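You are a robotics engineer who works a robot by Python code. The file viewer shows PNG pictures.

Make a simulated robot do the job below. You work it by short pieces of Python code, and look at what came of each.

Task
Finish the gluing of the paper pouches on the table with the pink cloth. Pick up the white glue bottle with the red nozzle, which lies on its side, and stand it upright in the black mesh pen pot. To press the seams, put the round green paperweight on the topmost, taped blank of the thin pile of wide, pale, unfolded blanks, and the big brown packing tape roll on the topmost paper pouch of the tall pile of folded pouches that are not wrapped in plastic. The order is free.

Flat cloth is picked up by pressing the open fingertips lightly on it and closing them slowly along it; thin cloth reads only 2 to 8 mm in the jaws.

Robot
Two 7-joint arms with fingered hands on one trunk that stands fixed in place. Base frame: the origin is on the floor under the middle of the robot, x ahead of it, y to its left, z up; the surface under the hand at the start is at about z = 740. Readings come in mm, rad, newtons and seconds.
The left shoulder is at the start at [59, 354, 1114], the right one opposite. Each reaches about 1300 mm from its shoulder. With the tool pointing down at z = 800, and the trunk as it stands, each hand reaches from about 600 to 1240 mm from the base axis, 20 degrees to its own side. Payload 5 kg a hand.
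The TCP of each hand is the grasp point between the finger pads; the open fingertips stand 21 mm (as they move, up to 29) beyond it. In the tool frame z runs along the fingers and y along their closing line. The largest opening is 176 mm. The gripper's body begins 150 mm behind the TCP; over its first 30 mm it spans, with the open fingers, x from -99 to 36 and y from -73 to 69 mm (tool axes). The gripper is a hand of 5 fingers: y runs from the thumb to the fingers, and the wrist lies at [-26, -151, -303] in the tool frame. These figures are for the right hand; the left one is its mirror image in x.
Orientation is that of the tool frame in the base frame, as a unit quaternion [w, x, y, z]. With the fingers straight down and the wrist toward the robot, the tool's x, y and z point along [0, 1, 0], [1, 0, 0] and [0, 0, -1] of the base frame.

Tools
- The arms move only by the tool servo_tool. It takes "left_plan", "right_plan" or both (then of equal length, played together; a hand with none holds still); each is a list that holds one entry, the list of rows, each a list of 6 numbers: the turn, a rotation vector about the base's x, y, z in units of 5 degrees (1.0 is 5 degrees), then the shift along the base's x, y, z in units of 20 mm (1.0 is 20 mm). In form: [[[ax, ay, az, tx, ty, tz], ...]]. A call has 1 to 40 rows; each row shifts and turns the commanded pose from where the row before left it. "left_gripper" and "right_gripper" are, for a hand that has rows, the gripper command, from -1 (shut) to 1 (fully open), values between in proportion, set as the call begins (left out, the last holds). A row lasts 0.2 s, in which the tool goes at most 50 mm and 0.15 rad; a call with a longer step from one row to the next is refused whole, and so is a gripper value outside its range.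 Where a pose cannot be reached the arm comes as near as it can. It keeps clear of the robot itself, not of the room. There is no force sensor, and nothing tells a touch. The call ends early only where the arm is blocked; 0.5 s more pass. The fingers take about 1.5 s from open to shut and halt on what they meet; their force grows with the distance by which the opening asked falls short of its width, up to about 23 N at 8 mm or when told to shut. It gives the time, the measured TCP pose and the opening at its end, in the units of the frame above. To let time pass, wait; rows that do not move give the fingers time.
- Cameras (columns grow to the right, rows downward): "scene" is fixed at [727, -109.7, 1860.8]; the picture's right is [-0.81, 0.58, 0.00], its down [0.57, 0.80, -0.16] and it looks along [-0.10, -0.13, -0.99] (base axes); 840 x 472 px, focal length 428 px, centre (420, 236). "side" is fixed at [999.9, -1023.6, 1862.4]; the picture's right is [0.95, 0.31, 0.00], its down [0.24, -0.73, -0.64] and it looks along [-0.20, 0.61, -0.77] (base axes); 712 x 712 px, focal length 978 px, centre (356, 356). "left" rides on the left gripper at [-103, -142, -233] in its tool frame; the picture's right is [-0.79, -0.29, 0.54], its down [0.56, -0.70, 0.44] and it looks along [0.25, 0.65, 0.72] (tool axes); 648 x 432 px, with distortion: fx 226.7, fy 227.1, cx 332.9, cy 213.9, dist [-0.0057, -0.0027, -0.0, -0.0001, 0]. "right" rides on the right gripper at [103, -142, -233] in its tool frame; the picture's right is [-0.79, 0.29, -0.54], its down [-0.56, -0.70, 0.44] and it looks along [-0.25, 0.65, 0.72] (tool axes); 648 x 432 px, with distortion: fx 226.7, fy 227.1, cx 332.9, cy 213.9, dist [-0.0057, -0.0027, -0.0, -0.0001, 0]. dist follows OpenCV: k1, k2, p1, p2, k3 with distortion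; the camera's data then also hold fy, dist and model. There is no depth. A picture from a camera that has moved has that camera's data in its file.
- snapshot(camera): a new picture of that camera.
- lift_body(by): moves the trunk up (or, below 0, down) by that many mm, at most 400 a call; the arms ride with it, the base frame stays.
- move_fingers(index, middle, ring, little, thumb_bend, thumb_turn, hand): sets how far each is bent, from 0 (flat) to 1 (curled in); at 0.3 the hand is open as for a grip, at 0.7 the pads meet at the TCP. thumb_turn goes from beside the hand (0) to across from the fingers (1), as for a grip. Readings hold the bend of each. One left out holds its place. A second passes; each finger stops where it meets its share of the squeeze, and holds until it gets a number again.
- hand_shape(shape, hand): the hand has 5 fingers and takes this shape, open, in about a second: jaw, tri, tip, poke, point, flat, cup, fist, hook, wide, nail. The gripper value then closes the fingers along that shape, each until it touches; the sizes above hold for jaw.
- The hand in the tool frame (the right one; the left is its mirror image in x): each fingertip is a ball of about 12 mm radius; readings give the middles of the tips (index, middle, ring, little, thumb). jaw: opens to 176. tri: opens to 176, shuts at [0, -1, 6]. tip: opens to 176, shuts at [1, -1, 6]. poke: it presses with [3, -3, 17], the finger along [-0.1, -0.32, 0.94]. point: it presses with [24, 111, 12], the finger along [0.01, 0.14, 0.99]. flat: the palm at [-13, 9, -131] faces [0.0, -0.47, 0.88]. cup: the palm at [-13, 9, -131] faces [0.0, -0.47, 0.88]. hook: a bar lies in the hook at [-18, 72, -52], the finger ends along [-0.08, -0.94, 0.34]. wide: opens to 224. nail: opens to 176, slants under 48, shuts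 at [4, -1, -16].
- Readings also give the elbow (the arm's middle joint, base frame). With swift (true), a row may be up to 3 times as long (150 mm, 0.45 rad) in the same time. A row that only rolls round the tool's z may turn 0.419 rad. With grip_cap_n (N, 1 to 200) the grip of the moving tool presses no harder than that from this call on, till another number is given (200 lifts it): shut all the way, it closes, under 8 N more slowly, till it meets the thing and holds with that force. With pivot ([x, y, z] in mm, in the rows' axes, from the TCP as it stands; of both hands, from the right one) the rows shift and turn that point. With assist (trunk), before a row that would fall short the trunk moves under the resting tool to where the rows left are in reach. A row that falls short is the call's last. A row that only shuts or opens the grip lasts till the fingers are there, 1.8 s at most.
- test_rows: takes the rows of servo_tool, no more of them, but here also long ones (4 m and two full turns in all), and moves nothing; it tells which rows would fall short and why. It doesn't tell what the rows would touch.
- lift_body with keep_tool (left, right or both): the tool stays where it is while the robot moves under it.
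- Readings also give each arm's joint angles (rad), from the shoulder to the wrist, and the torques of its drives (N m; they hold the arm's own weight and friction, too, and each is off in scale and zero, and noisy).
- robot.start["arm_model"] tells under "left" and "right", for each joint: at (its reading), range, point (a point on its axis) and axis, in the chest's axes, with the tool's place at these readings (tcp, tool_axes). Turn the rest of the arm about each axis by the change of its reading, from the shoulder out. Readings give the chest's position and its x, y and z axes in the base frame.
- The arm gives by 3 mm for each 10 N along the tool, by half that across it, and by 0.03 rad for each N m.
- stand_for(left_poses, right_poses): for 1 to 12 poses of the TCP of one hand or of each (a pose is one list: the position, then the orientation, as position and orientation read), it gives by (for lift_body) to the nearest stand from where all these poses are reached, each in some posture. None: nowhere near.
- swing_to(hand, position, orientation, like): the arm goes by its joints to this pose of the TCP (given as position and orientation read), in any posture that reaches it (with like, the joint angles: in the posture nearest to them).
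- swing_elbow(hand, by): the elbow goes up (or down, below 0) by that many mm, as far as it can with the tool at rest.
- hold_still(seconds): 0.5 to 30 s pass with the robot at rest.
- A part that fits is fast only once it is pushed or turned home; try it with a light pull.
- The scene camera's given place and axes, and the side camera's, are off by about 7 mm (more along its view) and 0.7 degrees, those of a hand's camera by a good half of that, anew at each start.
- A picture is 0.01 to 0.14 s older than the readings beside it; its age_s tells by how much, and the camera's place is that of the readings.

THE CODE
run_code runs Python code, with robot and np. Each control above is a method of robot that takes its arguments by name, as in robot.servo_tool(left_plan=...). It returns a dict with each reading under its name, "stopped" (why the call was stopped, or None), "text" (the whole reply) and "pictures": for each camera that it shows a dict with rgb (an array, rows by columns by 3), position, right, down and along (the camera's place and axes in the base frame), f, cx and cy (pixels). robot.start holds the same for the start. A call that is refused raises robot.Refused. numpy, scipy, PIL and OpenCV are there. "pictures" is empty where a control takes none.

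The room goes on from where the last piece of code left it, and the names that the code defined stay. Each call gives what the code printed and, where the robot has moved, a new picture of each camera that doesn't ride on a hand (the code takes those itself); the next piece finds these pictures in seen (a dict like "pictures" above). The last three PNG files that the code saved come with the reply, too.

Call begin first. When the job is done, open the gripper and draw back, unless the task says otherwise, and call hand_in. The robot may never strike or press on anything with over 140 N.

Request:
begin()

```text
The code runs in /workdir/runs/start0.
t: 0.0
left_position: [795.0, 48.9, 1043.1]
left_orientation: [0.001, 0.707, 0.707, 0.0]
left_width: 175.3
left_shape: jaw
left_bend: [0.3, 0.3, 0.3, 0.3, 0.3, 0.97]
left_fingertips: [[-11.3, 101.3, 5.5], [18.8, 99.7, 6.8], [47.7, 101.2, -0.2], [75.3, 98.1, -31.9], [-0.1, -100.8, 3.6]]
left_joint angles: [1.58, 0.204, -0.871, 1.74, 0.771, -2.037, 1.042]
left_joint torques: [64.79, -4.11, 27.08, 6.14, -4.21, 2.55, 0.1]
left_elbow: [552.1, 426.0, 1066.2]
right_position: [682.6, -607.7, 1022.3]
right_orientation: [0.001, 0.707, 0.707, -0.002]
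right_width: 175.7
right_shape: jaw
right_bend: [0.3, 0.3, 0.3, 0.3, 0.3, 0.97]
right_fingertips: [[10.9, 98.9, 6.9], [-19.9, 99.8, 7.6], [-48.6, 100.7, 0.6], [-75.1, 98.1, -32.0], [0.2, -101.3, 4.0]]
right_joint angles: [1.045, 1.222, -0.229, 2.009, 1.265, -1.728, 0.492]
right_joint torques: [45.86, 31.87, 30.58, 1.92, -2.4, 4.97, 0.26]
right_elbow: [219.1, -821.4, 1029.3]
trunk travel left (down, up): [-275.0, 526.0]
chest position: [54.1, -0.4, 1116.9]
chest axes: [[0.9856, -0.0002, -0.1691], [0.0002, 1.0, 0.0], [0.1691, -0.0001, 0.9856]]
at 0 s; pictures: scene, side
```

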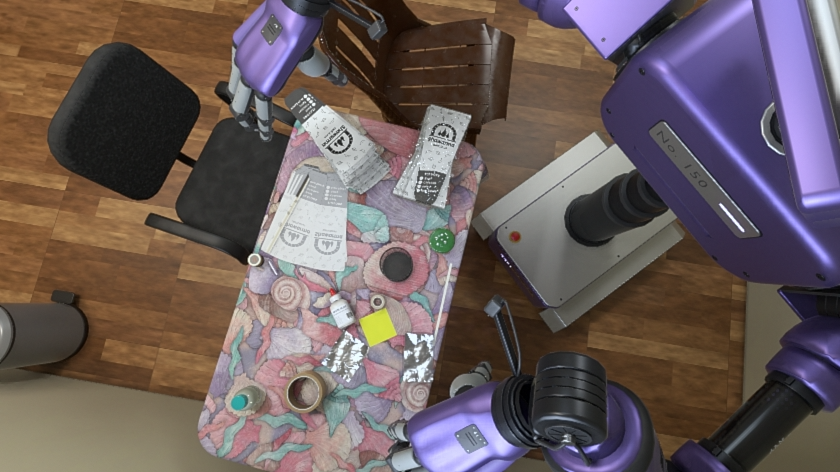

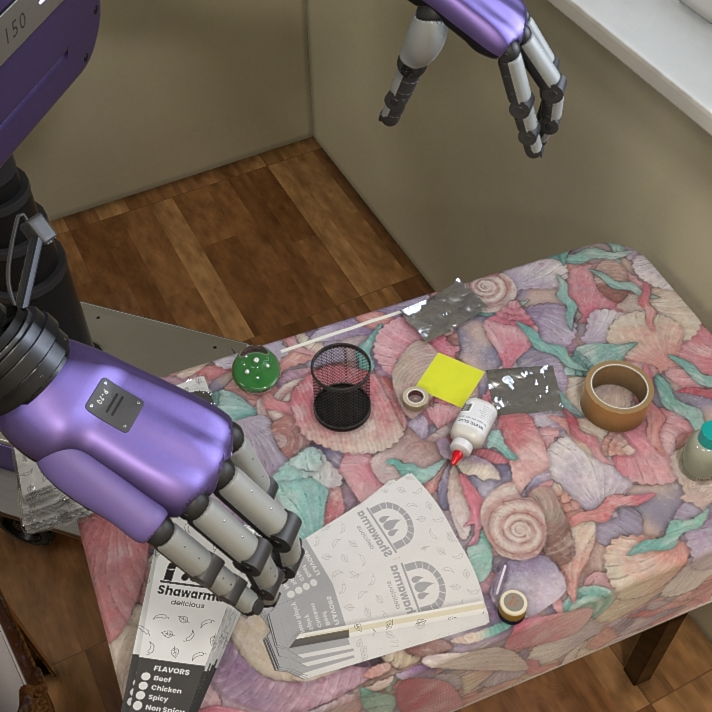

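```python
from PIL import Image
import cv2, json
print(robot.start.keys())
P=robot.start['pictures']
for k,v in P.items():
    print(k,{a:b for a,b in v.items() if a!='rgb'})
def save(img,name,scale=1,box=None):
    im=Image.fromarray(np.asarray(img).astype(np.uint8))
    if box: im=im.crop(box)
    if scale!=1: im=im.resize((int(im.width*scale),int(im.height*scale)),Image.BICUBIC)
    im.save(name)
save(P['scene']['rgb'],'a.png',3,(180,70,520,472))
L=robot.snapshot(camera='left');R=robot.snapshot(camera='right')
print(L.keys())
save(L['pictures']['left']['rgb'],'l.png',2);save(R['pictures']['right']['rgb'],'r.png',2)
print({a:b for a,b in L['pictures']['left'].items() if a!='rgb'})
print(robot.start['arm_model'])
```

```text
dict_keys(['stopped', 'text', 't', 'left_position', 'left_orientation', 'left_width', 'left_shape', 'left_bend', 'left_fingertips', 'left_joint angles', 'left_joint torques', 'left_elbow', 'right_position', 'right_orientation', 'right_width', 'right_shape', 'right_bend', 'right_fingertips', 'right_joint angles', 'right_joint torques', 'right_elbow', 'trunk travel left (down, up)', 'chest position', 'chest axes', 'pictures', 'arm_model'])
scene {'position': array([ 727. , -109.7, 1860.8]), 'right': array([-0.814 ,  0.5809,  0.    ]), 'down': array([ 0.573 ,  0.8029, -0.1645]), 'along': array([-0.0956, -0.1339, -0.9864]), 'f': 427.5, 'cx': 420.0, 'cy': 236.0, 'age_s': 0.054}
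right {'position': array([ 541.9, -504.3, 1253.9]), 'right': array([ 0.2901, -0.7888,  0.5418]), 'down': array([-0.7021, -0.5601, -0.4396]), 'along': array([ 0.6503, -0.2528, -0.7164]), 'f': 226.7, 'cx': 332.9, 'cy': 213.9, 'fy': 227.1, 'dist': array([-0.0057, -0.0027, -0.    , -0.0001,  0.    ]), 'model': 'radial', 'age_s': 0.029}
left {'position': array([ 654.2,  -53.5, 1275.7]), 'right': array([-0.2882, -0.7898, -0.5415]), 'down': array([-0.702 ,  0.5588, -0.4415]), 'along': array([ 0.6513,  0.2528, -0.7155]), 'f': 226.7, 'cx': 332.9, 'cy': 213.9, 'fy': 227.1, 'dist': array([-0.0057, -0.0027, -0.    , -0.0001,  0.    ]), 'model': 'radial', 'age_s': 0.042}
side {'position': array([  999.9, -1023.6,  1862.4]), 'right': array([0.952 , 0.3061, 0.    ]), 'down': array([ 0.2353, -0.732 , -0.6394]), 'along': array([-0.1957,  0.6087, -0.7689]), 'f': 978.1, 'cx': 356.0, 'cy': 356.0, 'age_s': 0.088}
dict_keys(['stopped', 'text', 'taken', 'pictures'])
{'position': array([ 654.2,  -53.5, 1275.7]), 'right': array([-0.2882, -0.7898, -0.5415]), 'down': array([-0.702 ,  0.5588, -0.4415]), 'along': array([ 0.6513,  0.2528, -0.7155]), 'f': 226.7, 'cx': 332.9, 'cy': 213.9, 'fy': 227.1, 'dist': array([-0.0057, -0.0027, -0.    , -0.0001,  0.    ]), 'model': 'radial', 'age_s': 0.042}
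{'left': {'at': [1.5804, 0.2042, -0.87005, 1.73922, 0.77196, -2.03662, 1.04249], 'range': [[-1.15192, 2.96706], [-0.40143, 2.56563], [-2.56563, 2.56563], [0.03491, 2.51327], [-2.86234, 2.86234], [-2.00713, 2.00713], [-3.00197, 3.00197]], 'point': [[4.0, 268.4, -1.5], [4.0, 354.2, -1.5], [150.6, 384.6, 2.0], [497.8, 428.0, 34.0], [530.2, 316.9, 132.5], [521.9, 75.0, 331.5], [562.4, 75.1, 294.4]], 'axis': [[0.0, -1.0, 0.0], [-0.024, 0.0, 0.9997], [-0.9789, -0.2029, -0.0235], [0.1491, -0.6314, -0.761], [0.0266, 0.7719, -0.6352], [-0.5827, -0.5044, -0.6372], [-0.7376, -0.0009, 0.6752]], 'slides': [False, False, False, False, False, False, False], 'tcp': [725.4, 49.1, 61.5], 'tool_axes': [[-0.0009, 1.0, 0.0004], [0.9832, 0.0008, 0.1827], [0.1827, 0.0005, -0.9832]]}, 'right': {'at': [1.04458, 1.22138, -0.22916, 2.00957, 1.26606, -1.72753, 0.49253], 'range': [[-1.15192, 2.96706], [-0.40143, 2.56563], [-2.56563, 2.56563], [0.03491, 2.51327], [-2.86234, 2.86234], [-2.00713, 2.00713], [-3.00197, 3.00197]], 'point': [[4.0, -268.3, -1.5], [4.0, -354.1, -1.5], [48.7, -494.8, -26.6], [177.3, -820.3, -57.8], [267.4, -781.0, 58.1], [415.8, -633.9, 291.6], [456.3, -633.9, 254.4]], 'axis': [[0.0, -1.0, 0.0], [-0.4897, 0.0, -0.8719], [0.2984, -0.9396, -0.1676], [-0.6865, -0.3333, 0.6463], [0.4734, 0.4697, 0.7452], [0.3205, -0.8798, 0.3509], [0.7365, -0.0015, -0.6764]], 'slides': [False, False, False, False, False, False, False], 'tcp': [618.8, -608.3, 21.2], 'tool_axes': [[-0.0008, 1.0, -0.0031], [0.9835, 0.0014, 0.1811], [0.1811, -0.0029, -0.9835]]}}
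at 0 s; pictures: a.png, l.png, r.png
```

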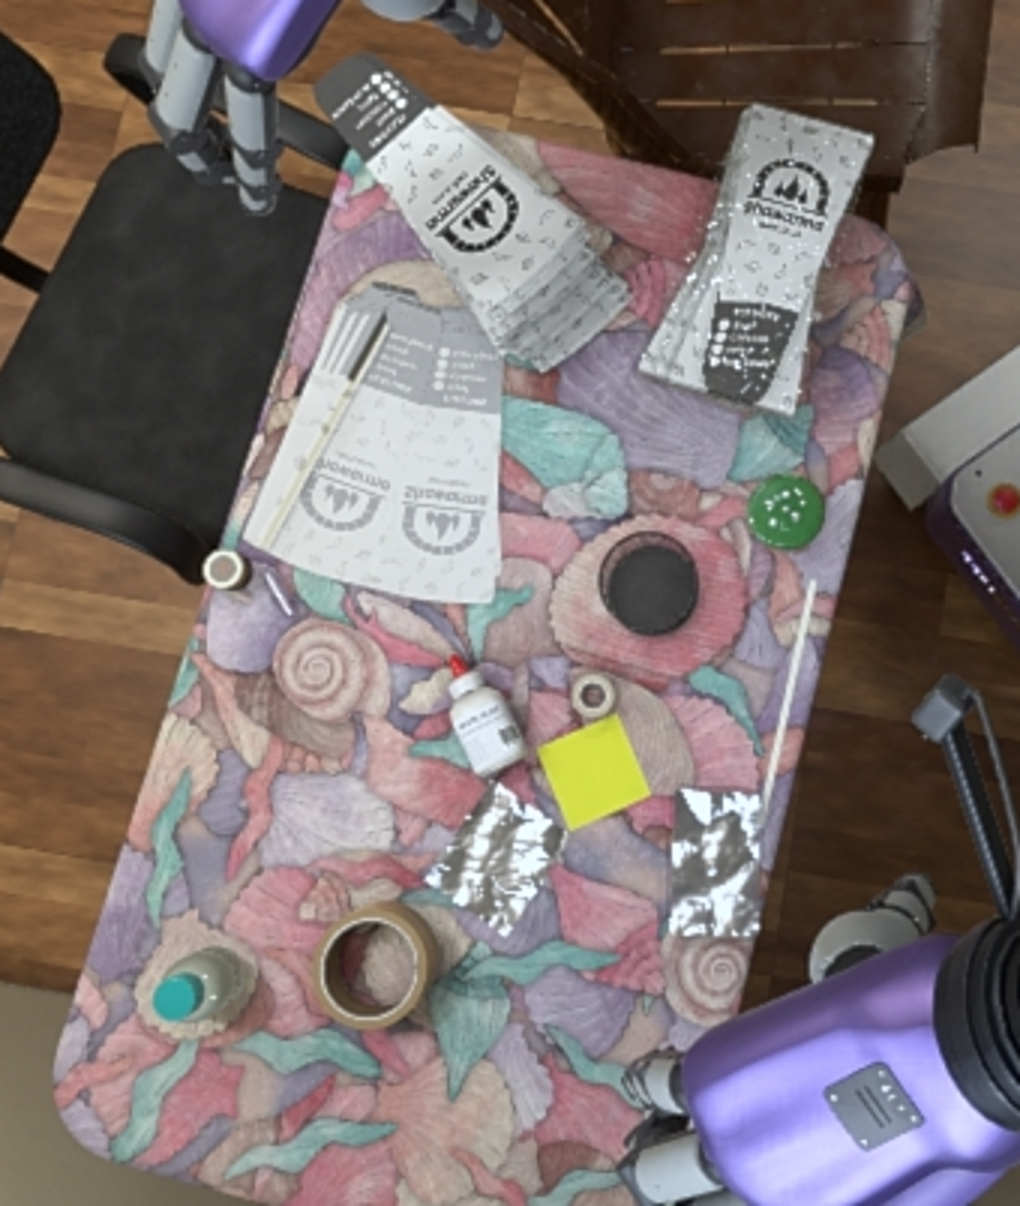

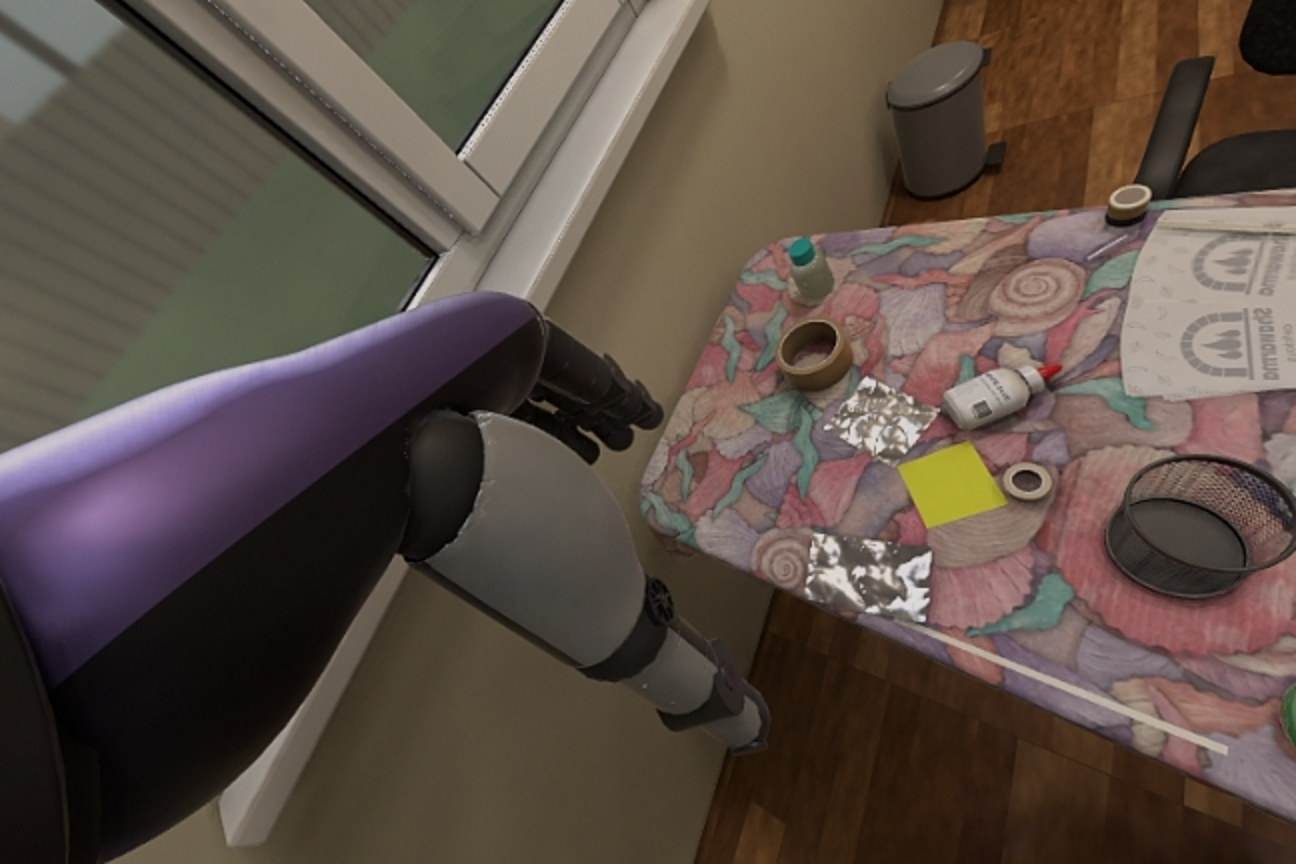

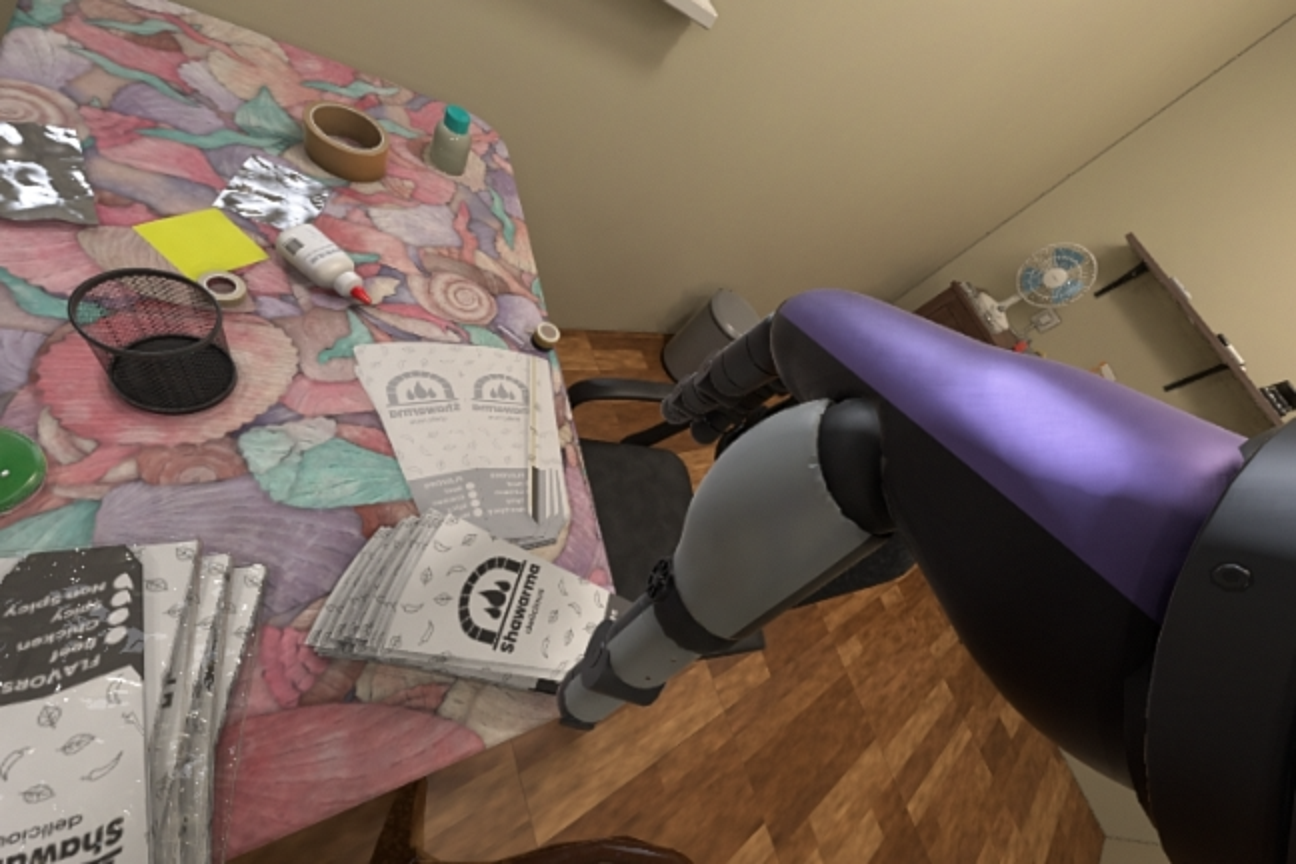

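```python
from scipy.spatial.transform import Rotation as Rot
from PIL import ImageDraw
def ray(c,u,v):
    fy=c.get('fy',c['f'])
    x=(u-c['cx'])/c['f'];y=(v-c['cy'])/fy
    if 'dist' in c:
        K=np.array([[c['f'],0,c['cx']],[0,fy,c['cy']],[0,0,1.]])
        x,y=cv2.undistortPoints(np.array([[[u,v]]],float),K,np.array(c['dist'],float))[0,0]
    d=np.array(c['right'])*x+np.array(c['down'])*y+np.array(c['along'])
    return np.array(c['position'],float),d/np.linalg.norm(d)
def onz(c,u,v,z):
    o,d=ray(c,u,v);return o+d*(z-o[2])/d[2]
def proj(c,p):
    p=np.asarray(p,float);q=p-np.array(c['position'])
    Z=q@np.array(c['along']);x=q@np.array(c['right'])/Z;y=q@np.array(c['down'])/Z
    if 'dist' in c:
        k1,k2,p1,p2,k3=c['dist'];r2=x*x+y*y;s=1+k1*r2+k2*r2*r2+k3*r2**3
        x,y=x*s+2*p1*x*y+p2*(r2+2*x*x),y*s+p1*(r2+2*y*y)+2*p2*x*y
    u=c['cx']+c['f']*x;v=c['cy']+c.get('fy',c['f'])*y
    return np.stack([np.where(Z>0,u,-1e4),np.where(Z>0,v,-1e4)],-1)
def tri(obs):
    A=np.zeros((3,3));b=np.zeros(3);rs=[]
    for c,u,v in obs:
        o,d=ray(c,u,v);M=np.eye(3)-np.outer(d,d);A+=M;b+=M@o;rs.append((o,M))
    p=np.linalg.solve(A,b)
    return p,[round(float(np.linalg.norm(M@(p-o))),1) for o,M in rs]
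def ortho(c,z,x0,x1,y0,y1,s=1.0,grid=50):
    # picture: up = +x, left = +y
    H=int((x1-x0)*s);W=int((y1-y0)*s)
    X=x1-(np.arange(H)+.5)/s;Y=y1-(np.arange(W)+.5)/s
    XX,YY=np.meshgrid(X,Y,indexing='ij')
    uv=proj(c,np.stack([XX,YY,np.full_like(XX,z)],-1)).astype(np.float32)
    im=cv2.remap(np.ascontiguousarray(c['rgb']),uv[...,0],uv[...,1],cv2.INTER_CUBIC)
    im=Image.fromarray(im);d=ImageDraw.Draw(im,'RGBA')
    if grid:
        for x in range(int(np.ceil(x0/grid))*grid,int(x1)+1,grid):
            r=(x1-x)*s;d.line([(0,r),(W,r)],fill=(0,255,255,70));d.text((2,r),str(x),fill=(255,255,0,255))
        for y in range(int(np.ceil(y0/grid))*grid,int(y1)+1,grid):
            r=(y1-y)*s;d.line([(r,0),(r,H)],fill=(0,255,255,70));d.text((r+2,2),str(y),fill=(255,255,0,255))
    return im
P0={k:dict(v) for k,v in P.items()}
ortho(P0['scene'],740,250,1400,-700,450,1.0).save('a.png')
ortho(P0['side'],740,250,1400,-700,450,1.0).save('b.png')
ortho(P0['right'],740,250,1400,-700,450,1.0).save('c.png')
```

```text
at 0 s; pictures: a.png, b.png, c.png
```

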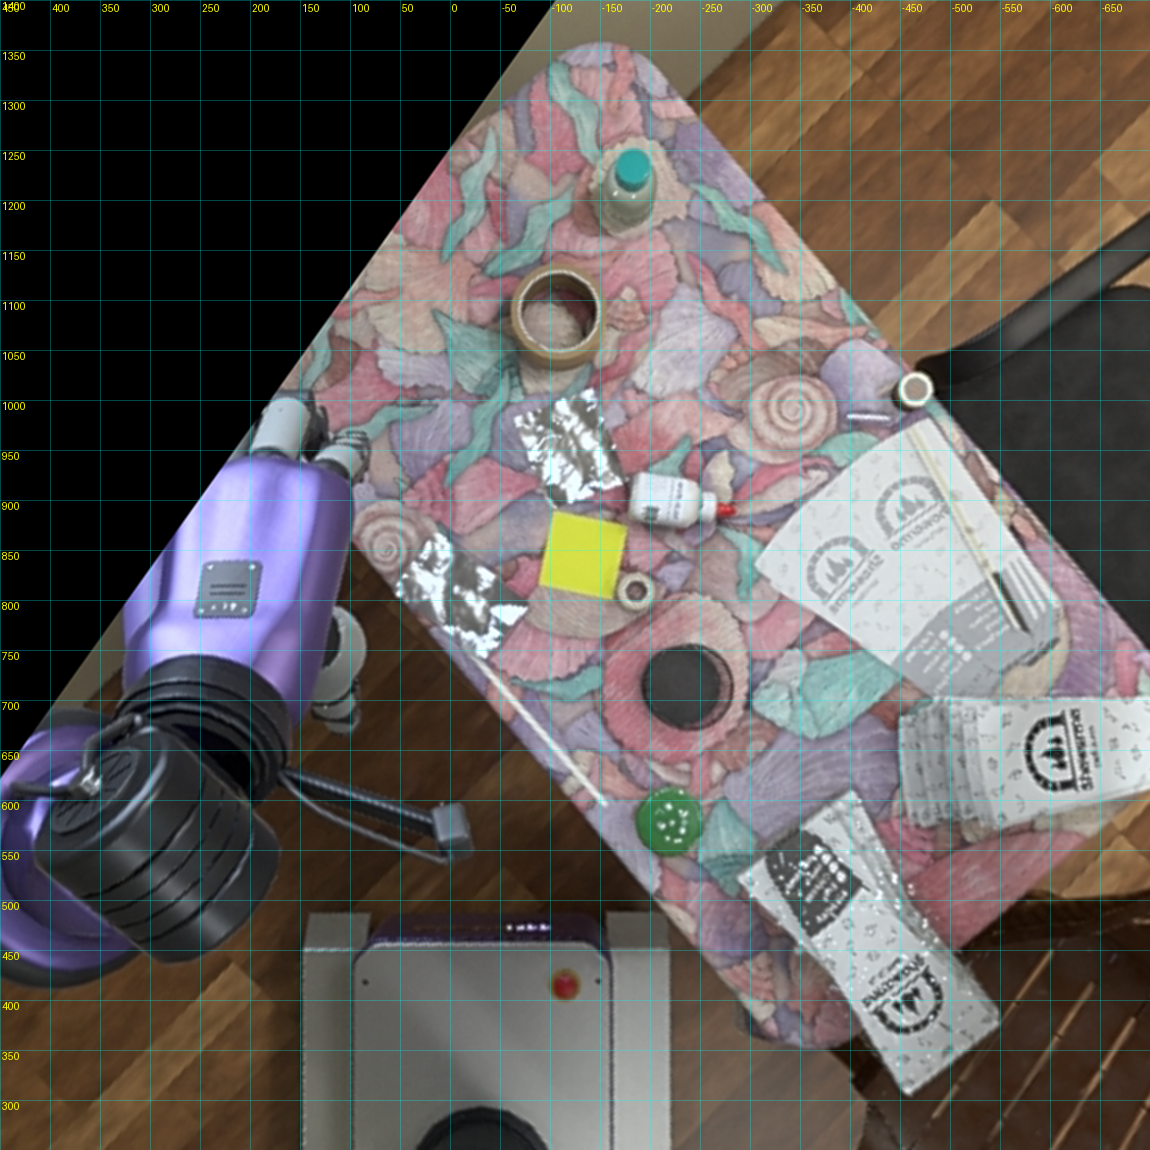

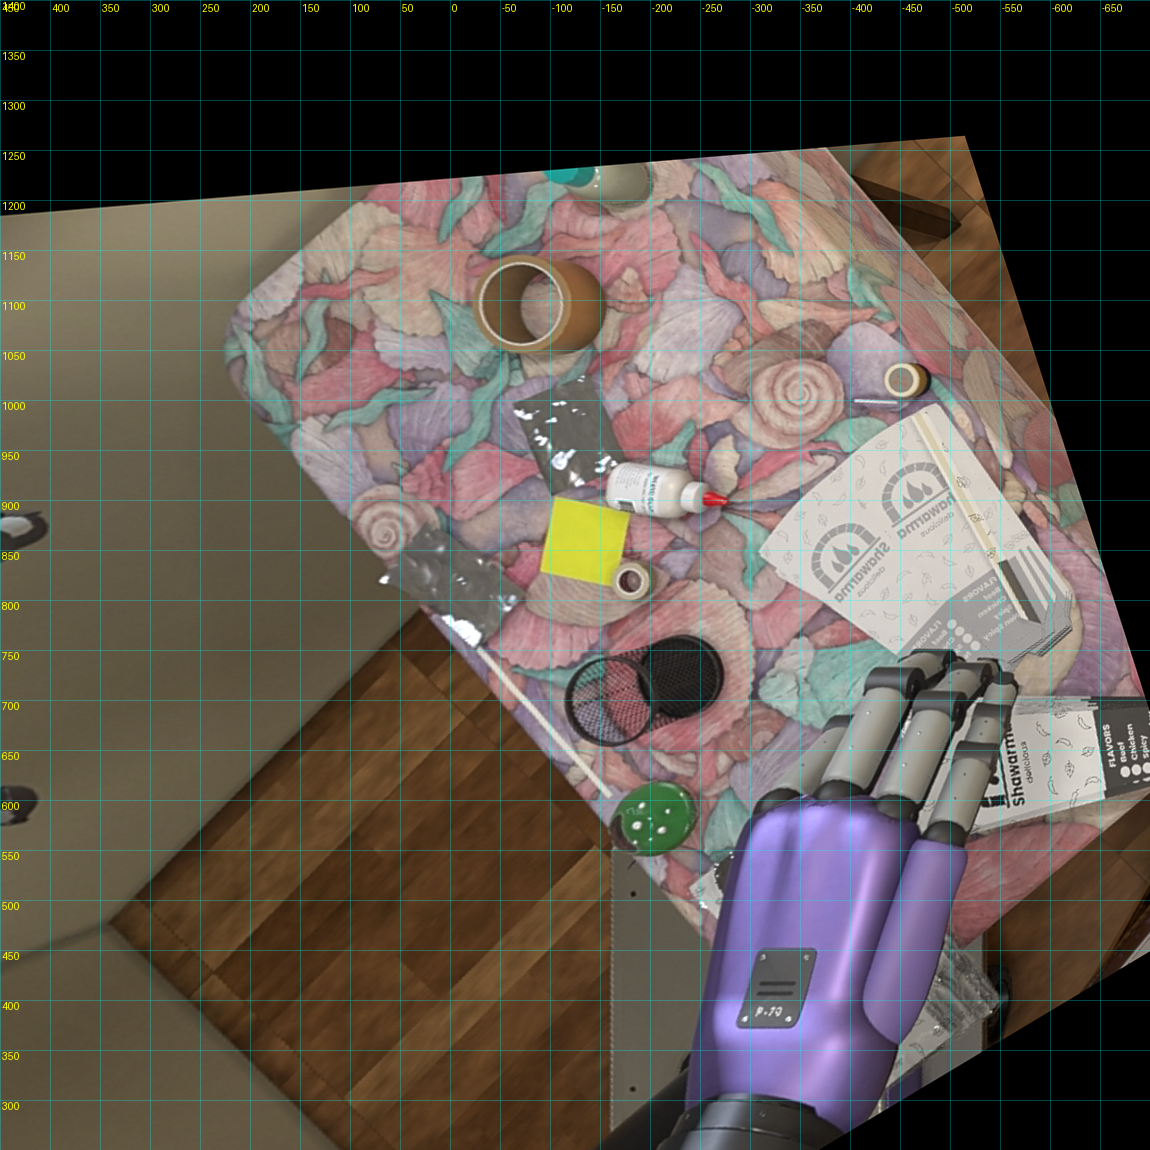

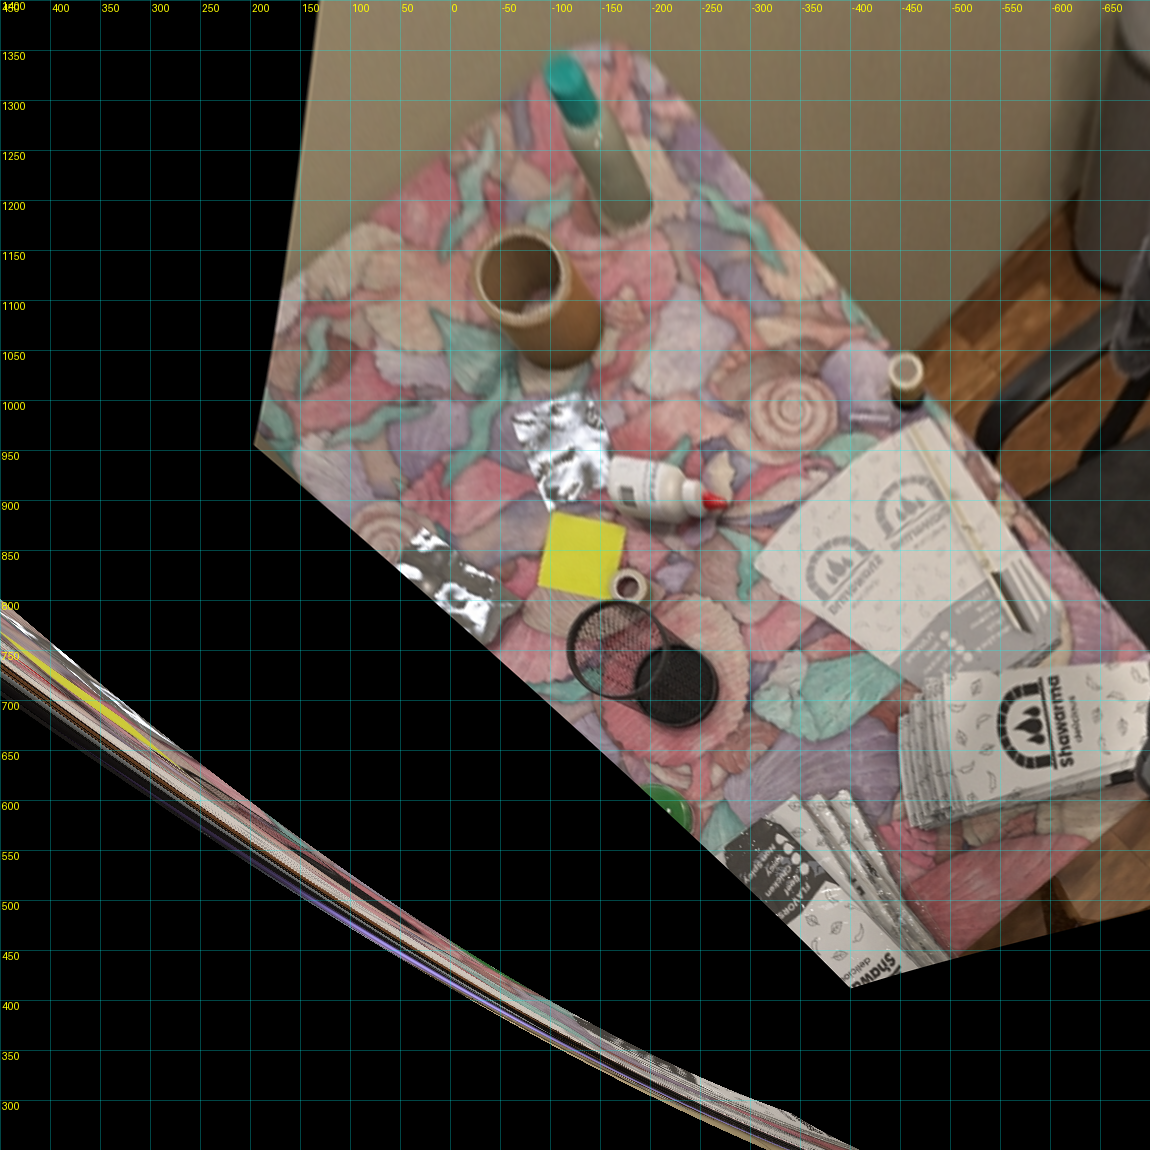

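```python
cL,cR,cS,cD=P0['left'],P0['right'],P0['scene'],P0['side']
for u,v in [(730,750),(770,590),(885,220),(940,10)]:
    print('wall floor',onz(cL,u/2,v/2,0).round())
for u,v in [(50,220),(313,137),(430,283)]:
    print('wall floor side',onz(cD,u,v,0).round())
print('nozzle',tri([(cL,1061/2,367/2),(cR,369/2,302/2),(cS,180+457/3,70+657/3),(cD,454,464)]))
print('pot top',tri([(cL,1215/2,513/2),(cR,145/2,314/2),(cS,180+648/3,70+581/3),(cD,341,367)]))
print('pot bot',tri([(cL,1177/2,547/2),(cR,171/2,373/2),(cS,180+653/3,70+590/3),(cD,342,406)]))
print('roll top',tri([(cL,810/2,345/2),(cR,345/2,128/2),(cS,180+374/3,70+969/3),(cD,619,387)]))
print('teal top',tri([(cL,800/2,246/2),(cR,457/2,112/2),(cS,180+175/3,70+997/3)]))
save(cD['rgb'],'a.png',4,(220,320,520,490))
save(cD['rgb'],'b.png',3,(100,460,540,712))
```

```text
wall floor [781. 567.   0.]
wall floor [1081.  293.    0.]
wall floor [2026. -690.    0.]
wall floor [ 2917. -1558.     0.]
wall floor side [-441.  660.    0.]
wall floor side [ 136. 1236.    0.]
wall floor side [635. 749.   0.]
nozzle (array([ 889.32518173, -284.08290477,  749.91555337]), [10.7, 2.9, 7.1, 12.1])
pot top (array([ 712.52376384, -231.33110051,  831.33015448]), [11.7, 4.2, 3.6, 11.2])
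pot bot (array([ 712.80374418, -230.83818409,  742.91476736]), [11.0, 4.9, 1.9, 11.2])
roll top (array([1081.20639616, -107.49623699,  776.37364391]), [8.4, 5.8, 7.7, 12.0])
teal top (array([1190.40168016, -180.21182529,  831.17458374]), [3.8, 2.0, 3.5])
at 0 s; pictures: a.png, b.png
```

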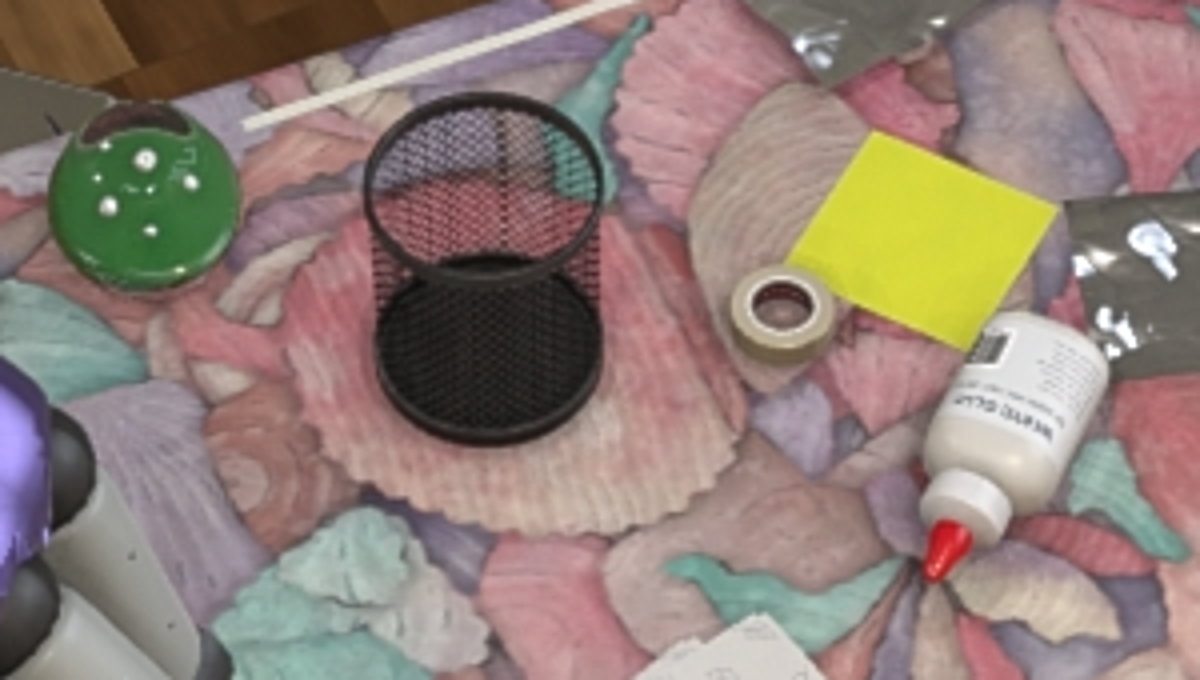

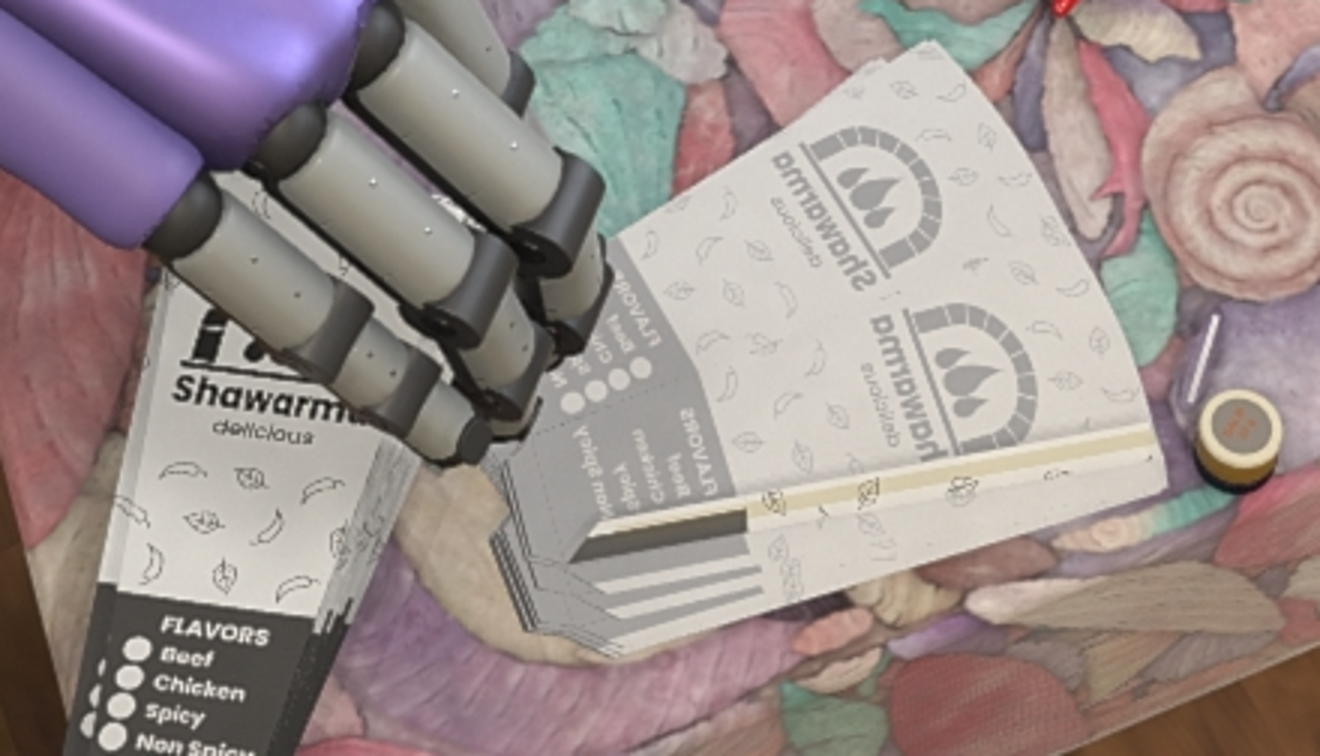

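```python
def q2R(q): return Rot.from_quat([q[1],q[2],q[3],q[0]])
def R2q(R):
    q=R.as_quat();return [q[3],q[0],q[1],q[2]]
ST=dict(robot.start)
def upd(r):
    for k,v in r.items():
        if k not in('pictures',): ST[k]=v
    return r
def pose(h='right'): return np.array(ST[h+'_position'],float),q2R(ST[h+'_orientation'])
CMD={h:pose(h) for h in('left','right')}
RD=Rot.from_matrix(np.array([[0,1,0],[1,0,0],[0,0,-1.]]).T)
def rz(d): return Rot.from_euler('z',d,degrees=True)
def ry(d): return Rot.from_euler('y',d,degrees=True)
def rx(d): return Rot.from_euler('x',d,degrees=True)
def mkrows(p0,R0,p1,R1,step=30,astep=5):
    dp=np.array(p1,float)-p0;rv=(R1*R0.inv()).as_rotvec()
    n=max(1,int(np.ceil(np.linalg.norm(dp)/step)),int(np.ceil(np.degrees(np.linalg.norm(rv))/astep)))
    return [list(np.degrees(rv)/5/n)+list(dp/20/n) for _ in range(n)]
def show(h='right'):
    p,R=pose(h)
    print(h,'t',ST['t'],'p',p.round(1),'w',ST[h+'_width'],'q',np.round(ST[h+'_joint angles'],2),'elb',ST[h+'_elbow'],'stop',ST['stopped'])
def test(p,R,h='right',**k):
    rows=mkrows(*pose(h),p,R,**k)
    r=robot.test_rows(**{h+'_plan':[rows]});print(r['text']);return r
def go(p,R=None,h='right',step=30,astep=5,grip=None,quiet=False,**kw):
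    p0,R0=pose(h)
    if R is None:R=CMD[h][1]
    rows=mkrows(p0,R0,p,R,step,astep)
    for i in range(0,len(rows),40):
        a={h+'_plan':[rows[i:i+40]]};a.update(kw)
        if grip is not None:a[h+'_gripper']=grip
        r=upd(robot.servo_tool(**a))
        if r['stopped']: print(r['text']);break
    CMD[h]=(np.array(p,float),R)
    p1,R1=pose(h)
    if not quiet:
        show(h);print('  err',(p1-p).round(1),np.degrees((R1*R.inv()).as_rotvec()).round(2))
    return r
r=test([620,300,1100],RD,'left')
print(r.keys())
```

```text
every row is in reach
left fingertips at the last pose, as now bent (base frame): [[720.0, 289.0, 1095.0], [720.0, 319.0, 1094.0], [721.0, 348.0, 1101.0], [718.0, 375.0, 1133.0], [519.0, 300.0, 1097.0]]
dict_keys(['stopped', 'text', 'every row is in reach', 'left fingertips at the last pose, as now bent (base frame)', 'pictures'])
at 0 s; pictures: scene, side
```

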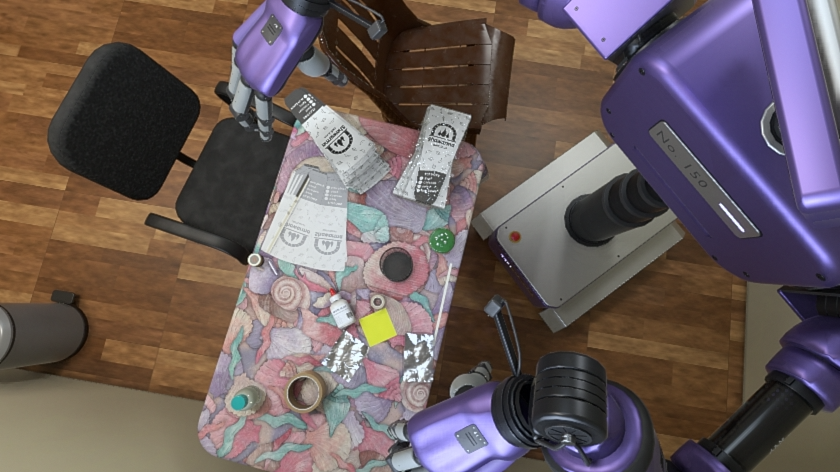

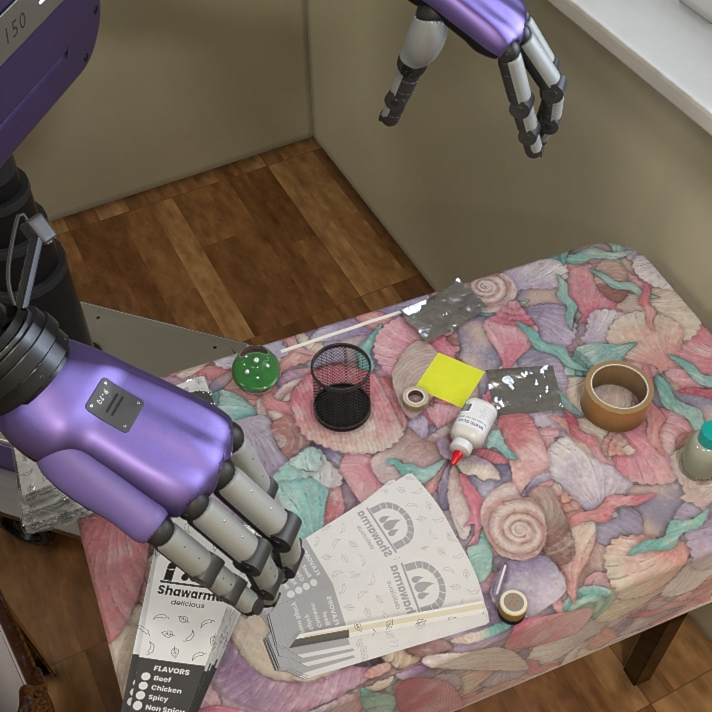

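```python
VIEWS=[('scene',P0['scene']),('side',P0['side']),('left',P0['left']),('right',P0['right'])]
def snap(cam,keep=False):
    c=dict(robot.snapshot(camera=cam)['pictures'][cam])
    if keep: VIEWS.append((cam,c))
    return c
go([640,280,1080],RD,'left')
c=snap('left',True);save(c['rgb'],'l.png',1.5)
test([850,-420,1000],RD)
go([850,-420,1000],RD)
c=snap('right',True);save(c['rgb'],'r.png',2)
```

```text
left t 3.2 p [ 637.5  281.2 1079.9] w 175.8 q [ 1.94  0.89 -1.13  2.22  1.4  -1.8   1.24] elb [385.7, 723.2, 1204.7] stop None
  err [-2.5  1.2 -0.1] [-0.08 -0.08  0.  ]
every row is in reach
right fingertips at the last pose, as now bent (base frame): [[949.0, -409.0, 995.0], [949.0, -439.0, 994.0], [950.0, -468.0, 1001.0], [947.0, -495.0, 1033.0], [748.0, -420.0, 996.0]]
right t 6.2 p [ 847.2 -419.7 1000.5] w 175.7 q [ 1.35  0.74 -0.58  1.8   0.91 -1.81  0.6 ] elb [424.8, -678.1, 1002.5] stop None
  err [-2.8  0.3  0.5] [ 0.   -0.16  0.  ]
at 6 s; pictures: scene, side, l.png, r.png
```

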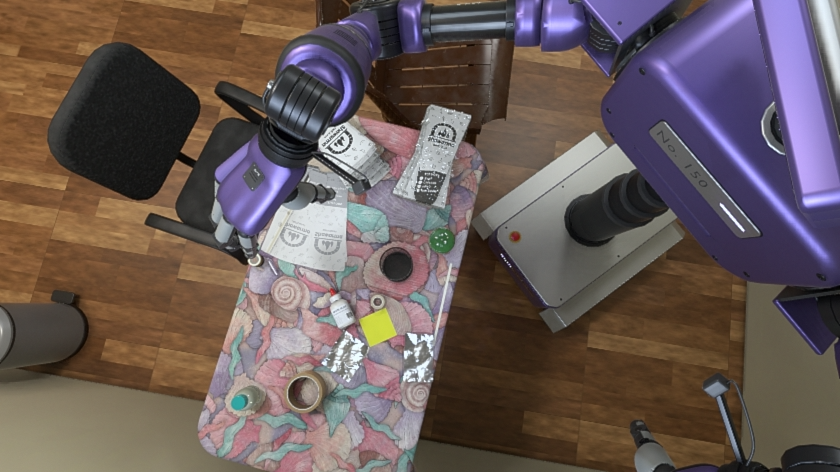

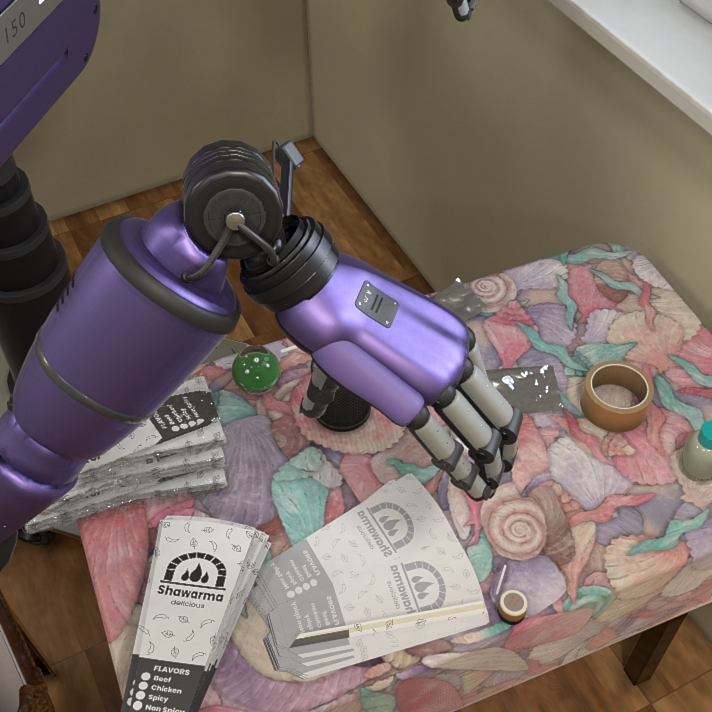

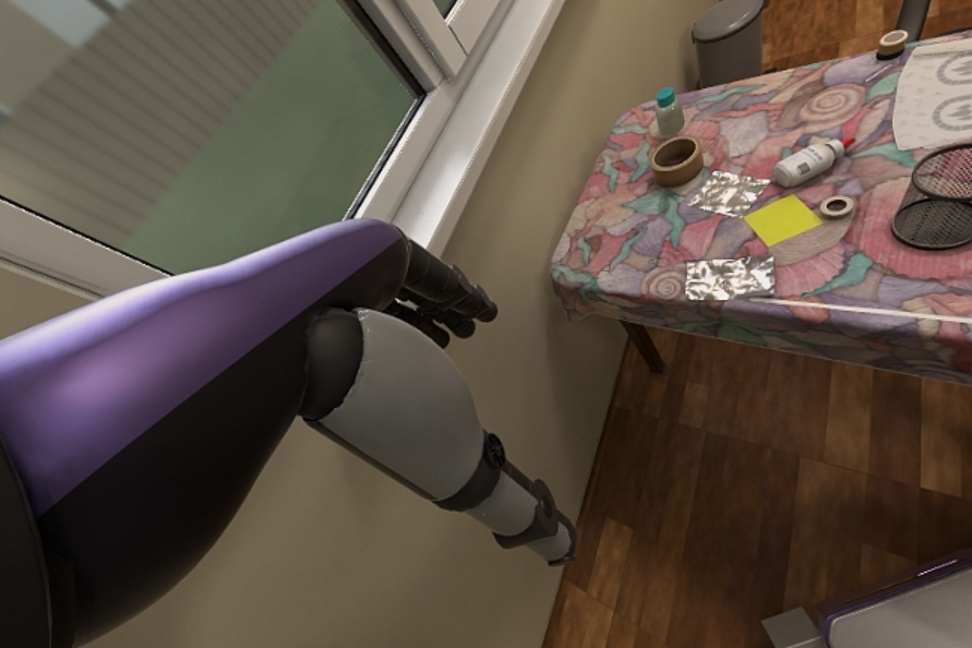

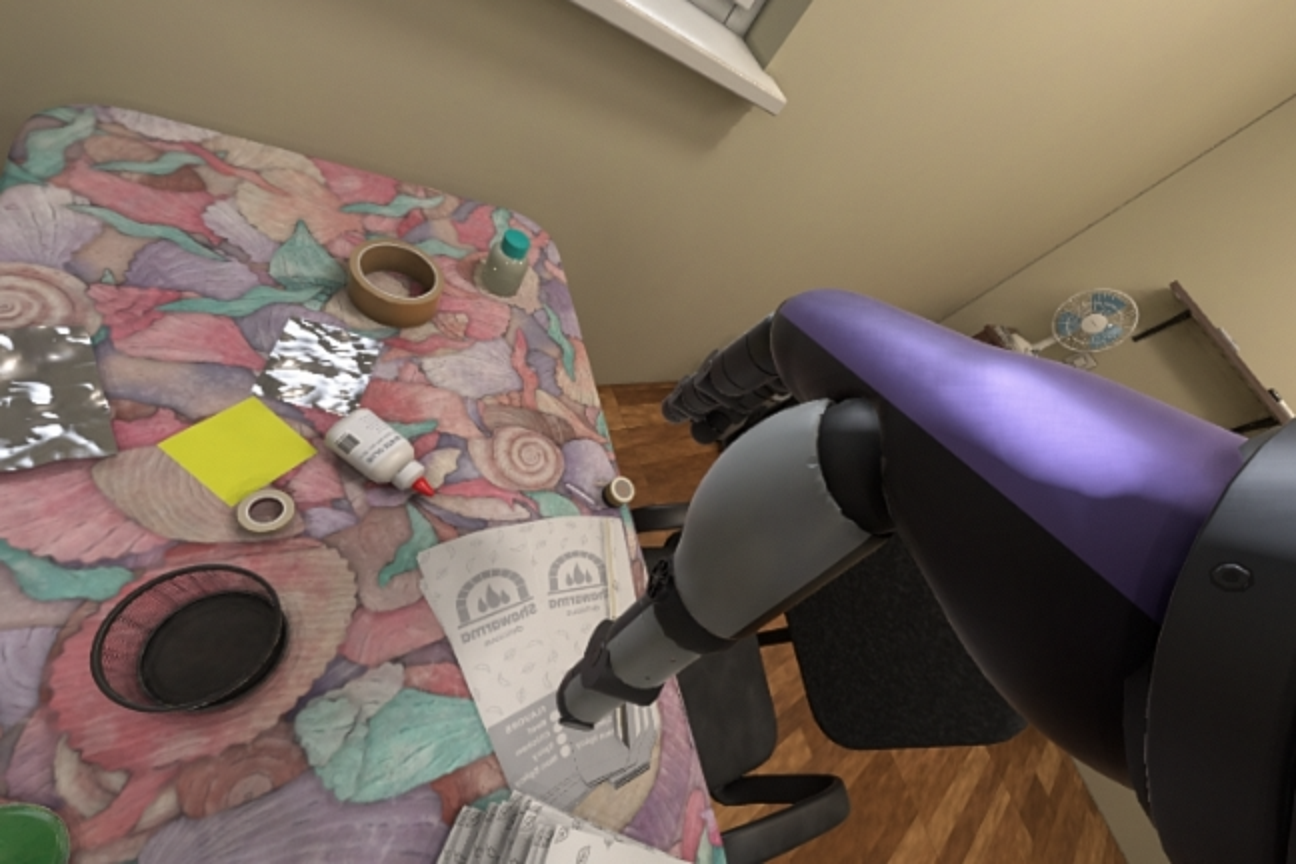

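```python
VIEWS.append(('side',dict(seen['side'])));side1=dict(seen['side'])
r=upd(robot.lift_body(by=180,keep_tool='both'));print(r['text'])
```

```text
t: 9.6
left_position: [637.5, 280.7, 1079.5]
left_orientation: [-0.001, 0.707, 0.707, 0.0]
left_width: 175.8
left_shape: jaw
left_bend: [0.3, 0.3, 0.3, 0.3, 0.3, 0.97]
left_fingertips: [[-11.3, 101.3, 5.5], [18.8, 99.7, 6.8], [47.7, 101.2, -0.2], [75.3, 98.1, -31.9], [-0.1, -100.8, 3.6]]
left_joint angles: [1.627, 0.967, -1.34, 2.327, 1.096, -1.588, 1.314]
left_joint torques: [49.5, -3.4, 32.87, -5.65, -5.24, 1.03, 0.02]
left_elbow: [349.6, 743.5, 1306.3]
right_position: [847.4, -420.7, 1000.2]
right_orientation: [0.001, 0.707, 0.707, 0.0]
right_width: 175.7
right_shape: jaw
right_bend: [0.3, 0.3, 0.3, 0.3, 0.3, 0.97]
right_fingertips: [[10.9, 98.9, 6.9], [-19.9, 99.8, 7.6], [-48.6, 100.7, 0.6], [-75.1, 98.1, -32.0], [0.2, -101.3, 4.0]]
right_joint angles: [0.997, 0.796, -0.663, 1.808, 0.796, -1.538, 0.627]
right_joint torques: [67.2, 18.48, 33.8, 12.9, -2.99, 4.59, 0.37]
right_elbow: [346.5, -698.3, 1107.5]
trunk travel left (down, up): [-455.0, 346.0]
chest position: [30.0, 0.4, 1296.4]
chest axes: [[0.9982, -0.0002, -0.0598], [0.0002, 1.0, 0.0001], [0.0598, -0.0001, 0.9982]]
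at 10 s; pictures: scene, side
```

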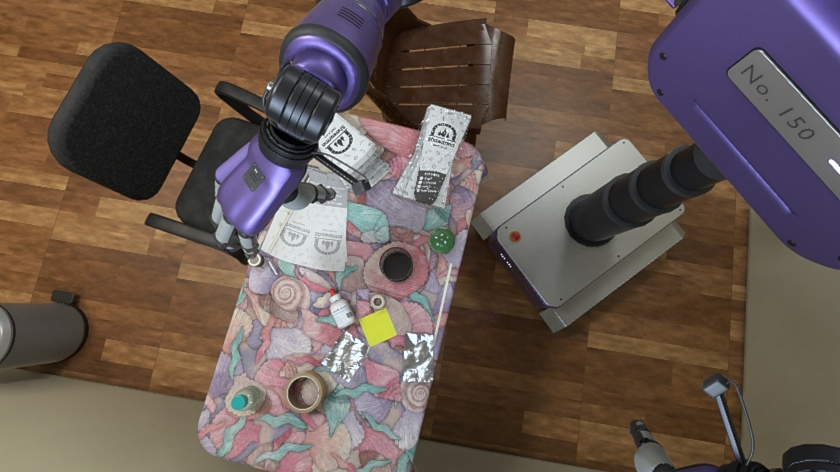

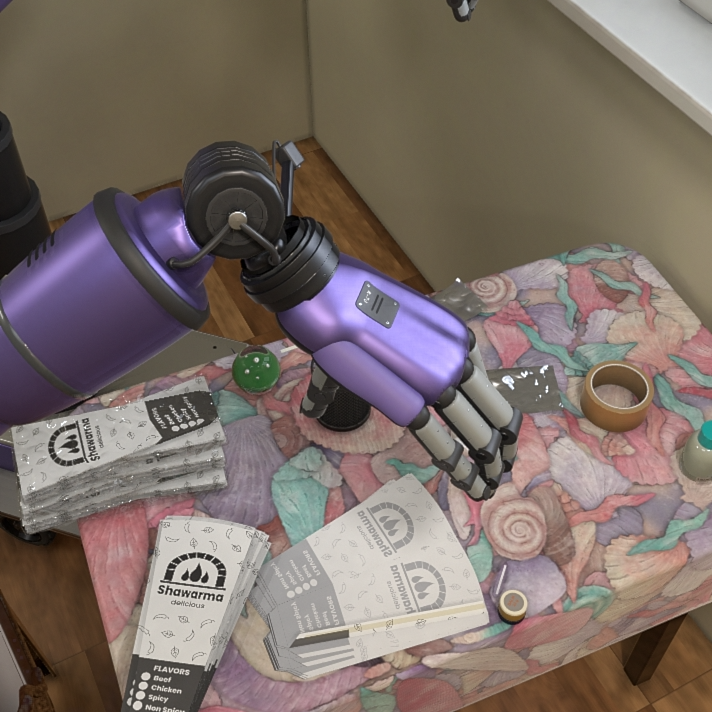

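```python
VIEWS.append(('side',dict(seen['side'])));side1=dict(seen['side'])
c=snap('right',True)
for i,(p,R) in enumerate([([620,-560,1040],rz(-20)*RD),([600,-600,1040],rz(-60)*ry(15)*RD)]):
    r=test(p,R)
    if 'every row is in reach' not in r['text']:break
    go(p,R);c=snap('right',True);save(c['rgb'],f'v{i}.png',2)
```

```text
every row is in reach
right fingertips at the last pose, as now bent (base frame): [[718.0, -583.0, 1035.0], [707.0, -611.0, 1034.0], [698.0, -639.0, 1041.0], [686.0, -663.0, 1073.0], [525.0, -525.0, 1037.0]]
right t 12.5 p [ 619.1 -560.  1042.4] w 175.8 q [ 0.63  1.34 -0.35  2.31  0.98 -1.6   1.09] elb [131.4, -837.7, 1209.3] stop None
  err [-0.9  0.   2.4] [ 0.07 -0.09  0.21]
every row is in reach
right fingertips at the last pose, as now bent (base frame): [[658.0, -676.0, 1006.0], [632.0, -692.0, 1005.0], [608.0, -708.0, 1012.0], [587.0, -726.0, 1044.0], [552.0, -514.0, 1060.0]]
right t 15.6 p [ 601.9 -599.9 1039.6] w 175.8 q [ 1.03  1.29 -0.73  2.11  1.17 -1.94  1.66] elb [181.7, -828.6, 1234.9] stop None
  err [ 1.9  0.1 -0.4] [-0.14  0.01 -0.18]
at 16 s; pictures: scene, side, v0.png, v1.png
```

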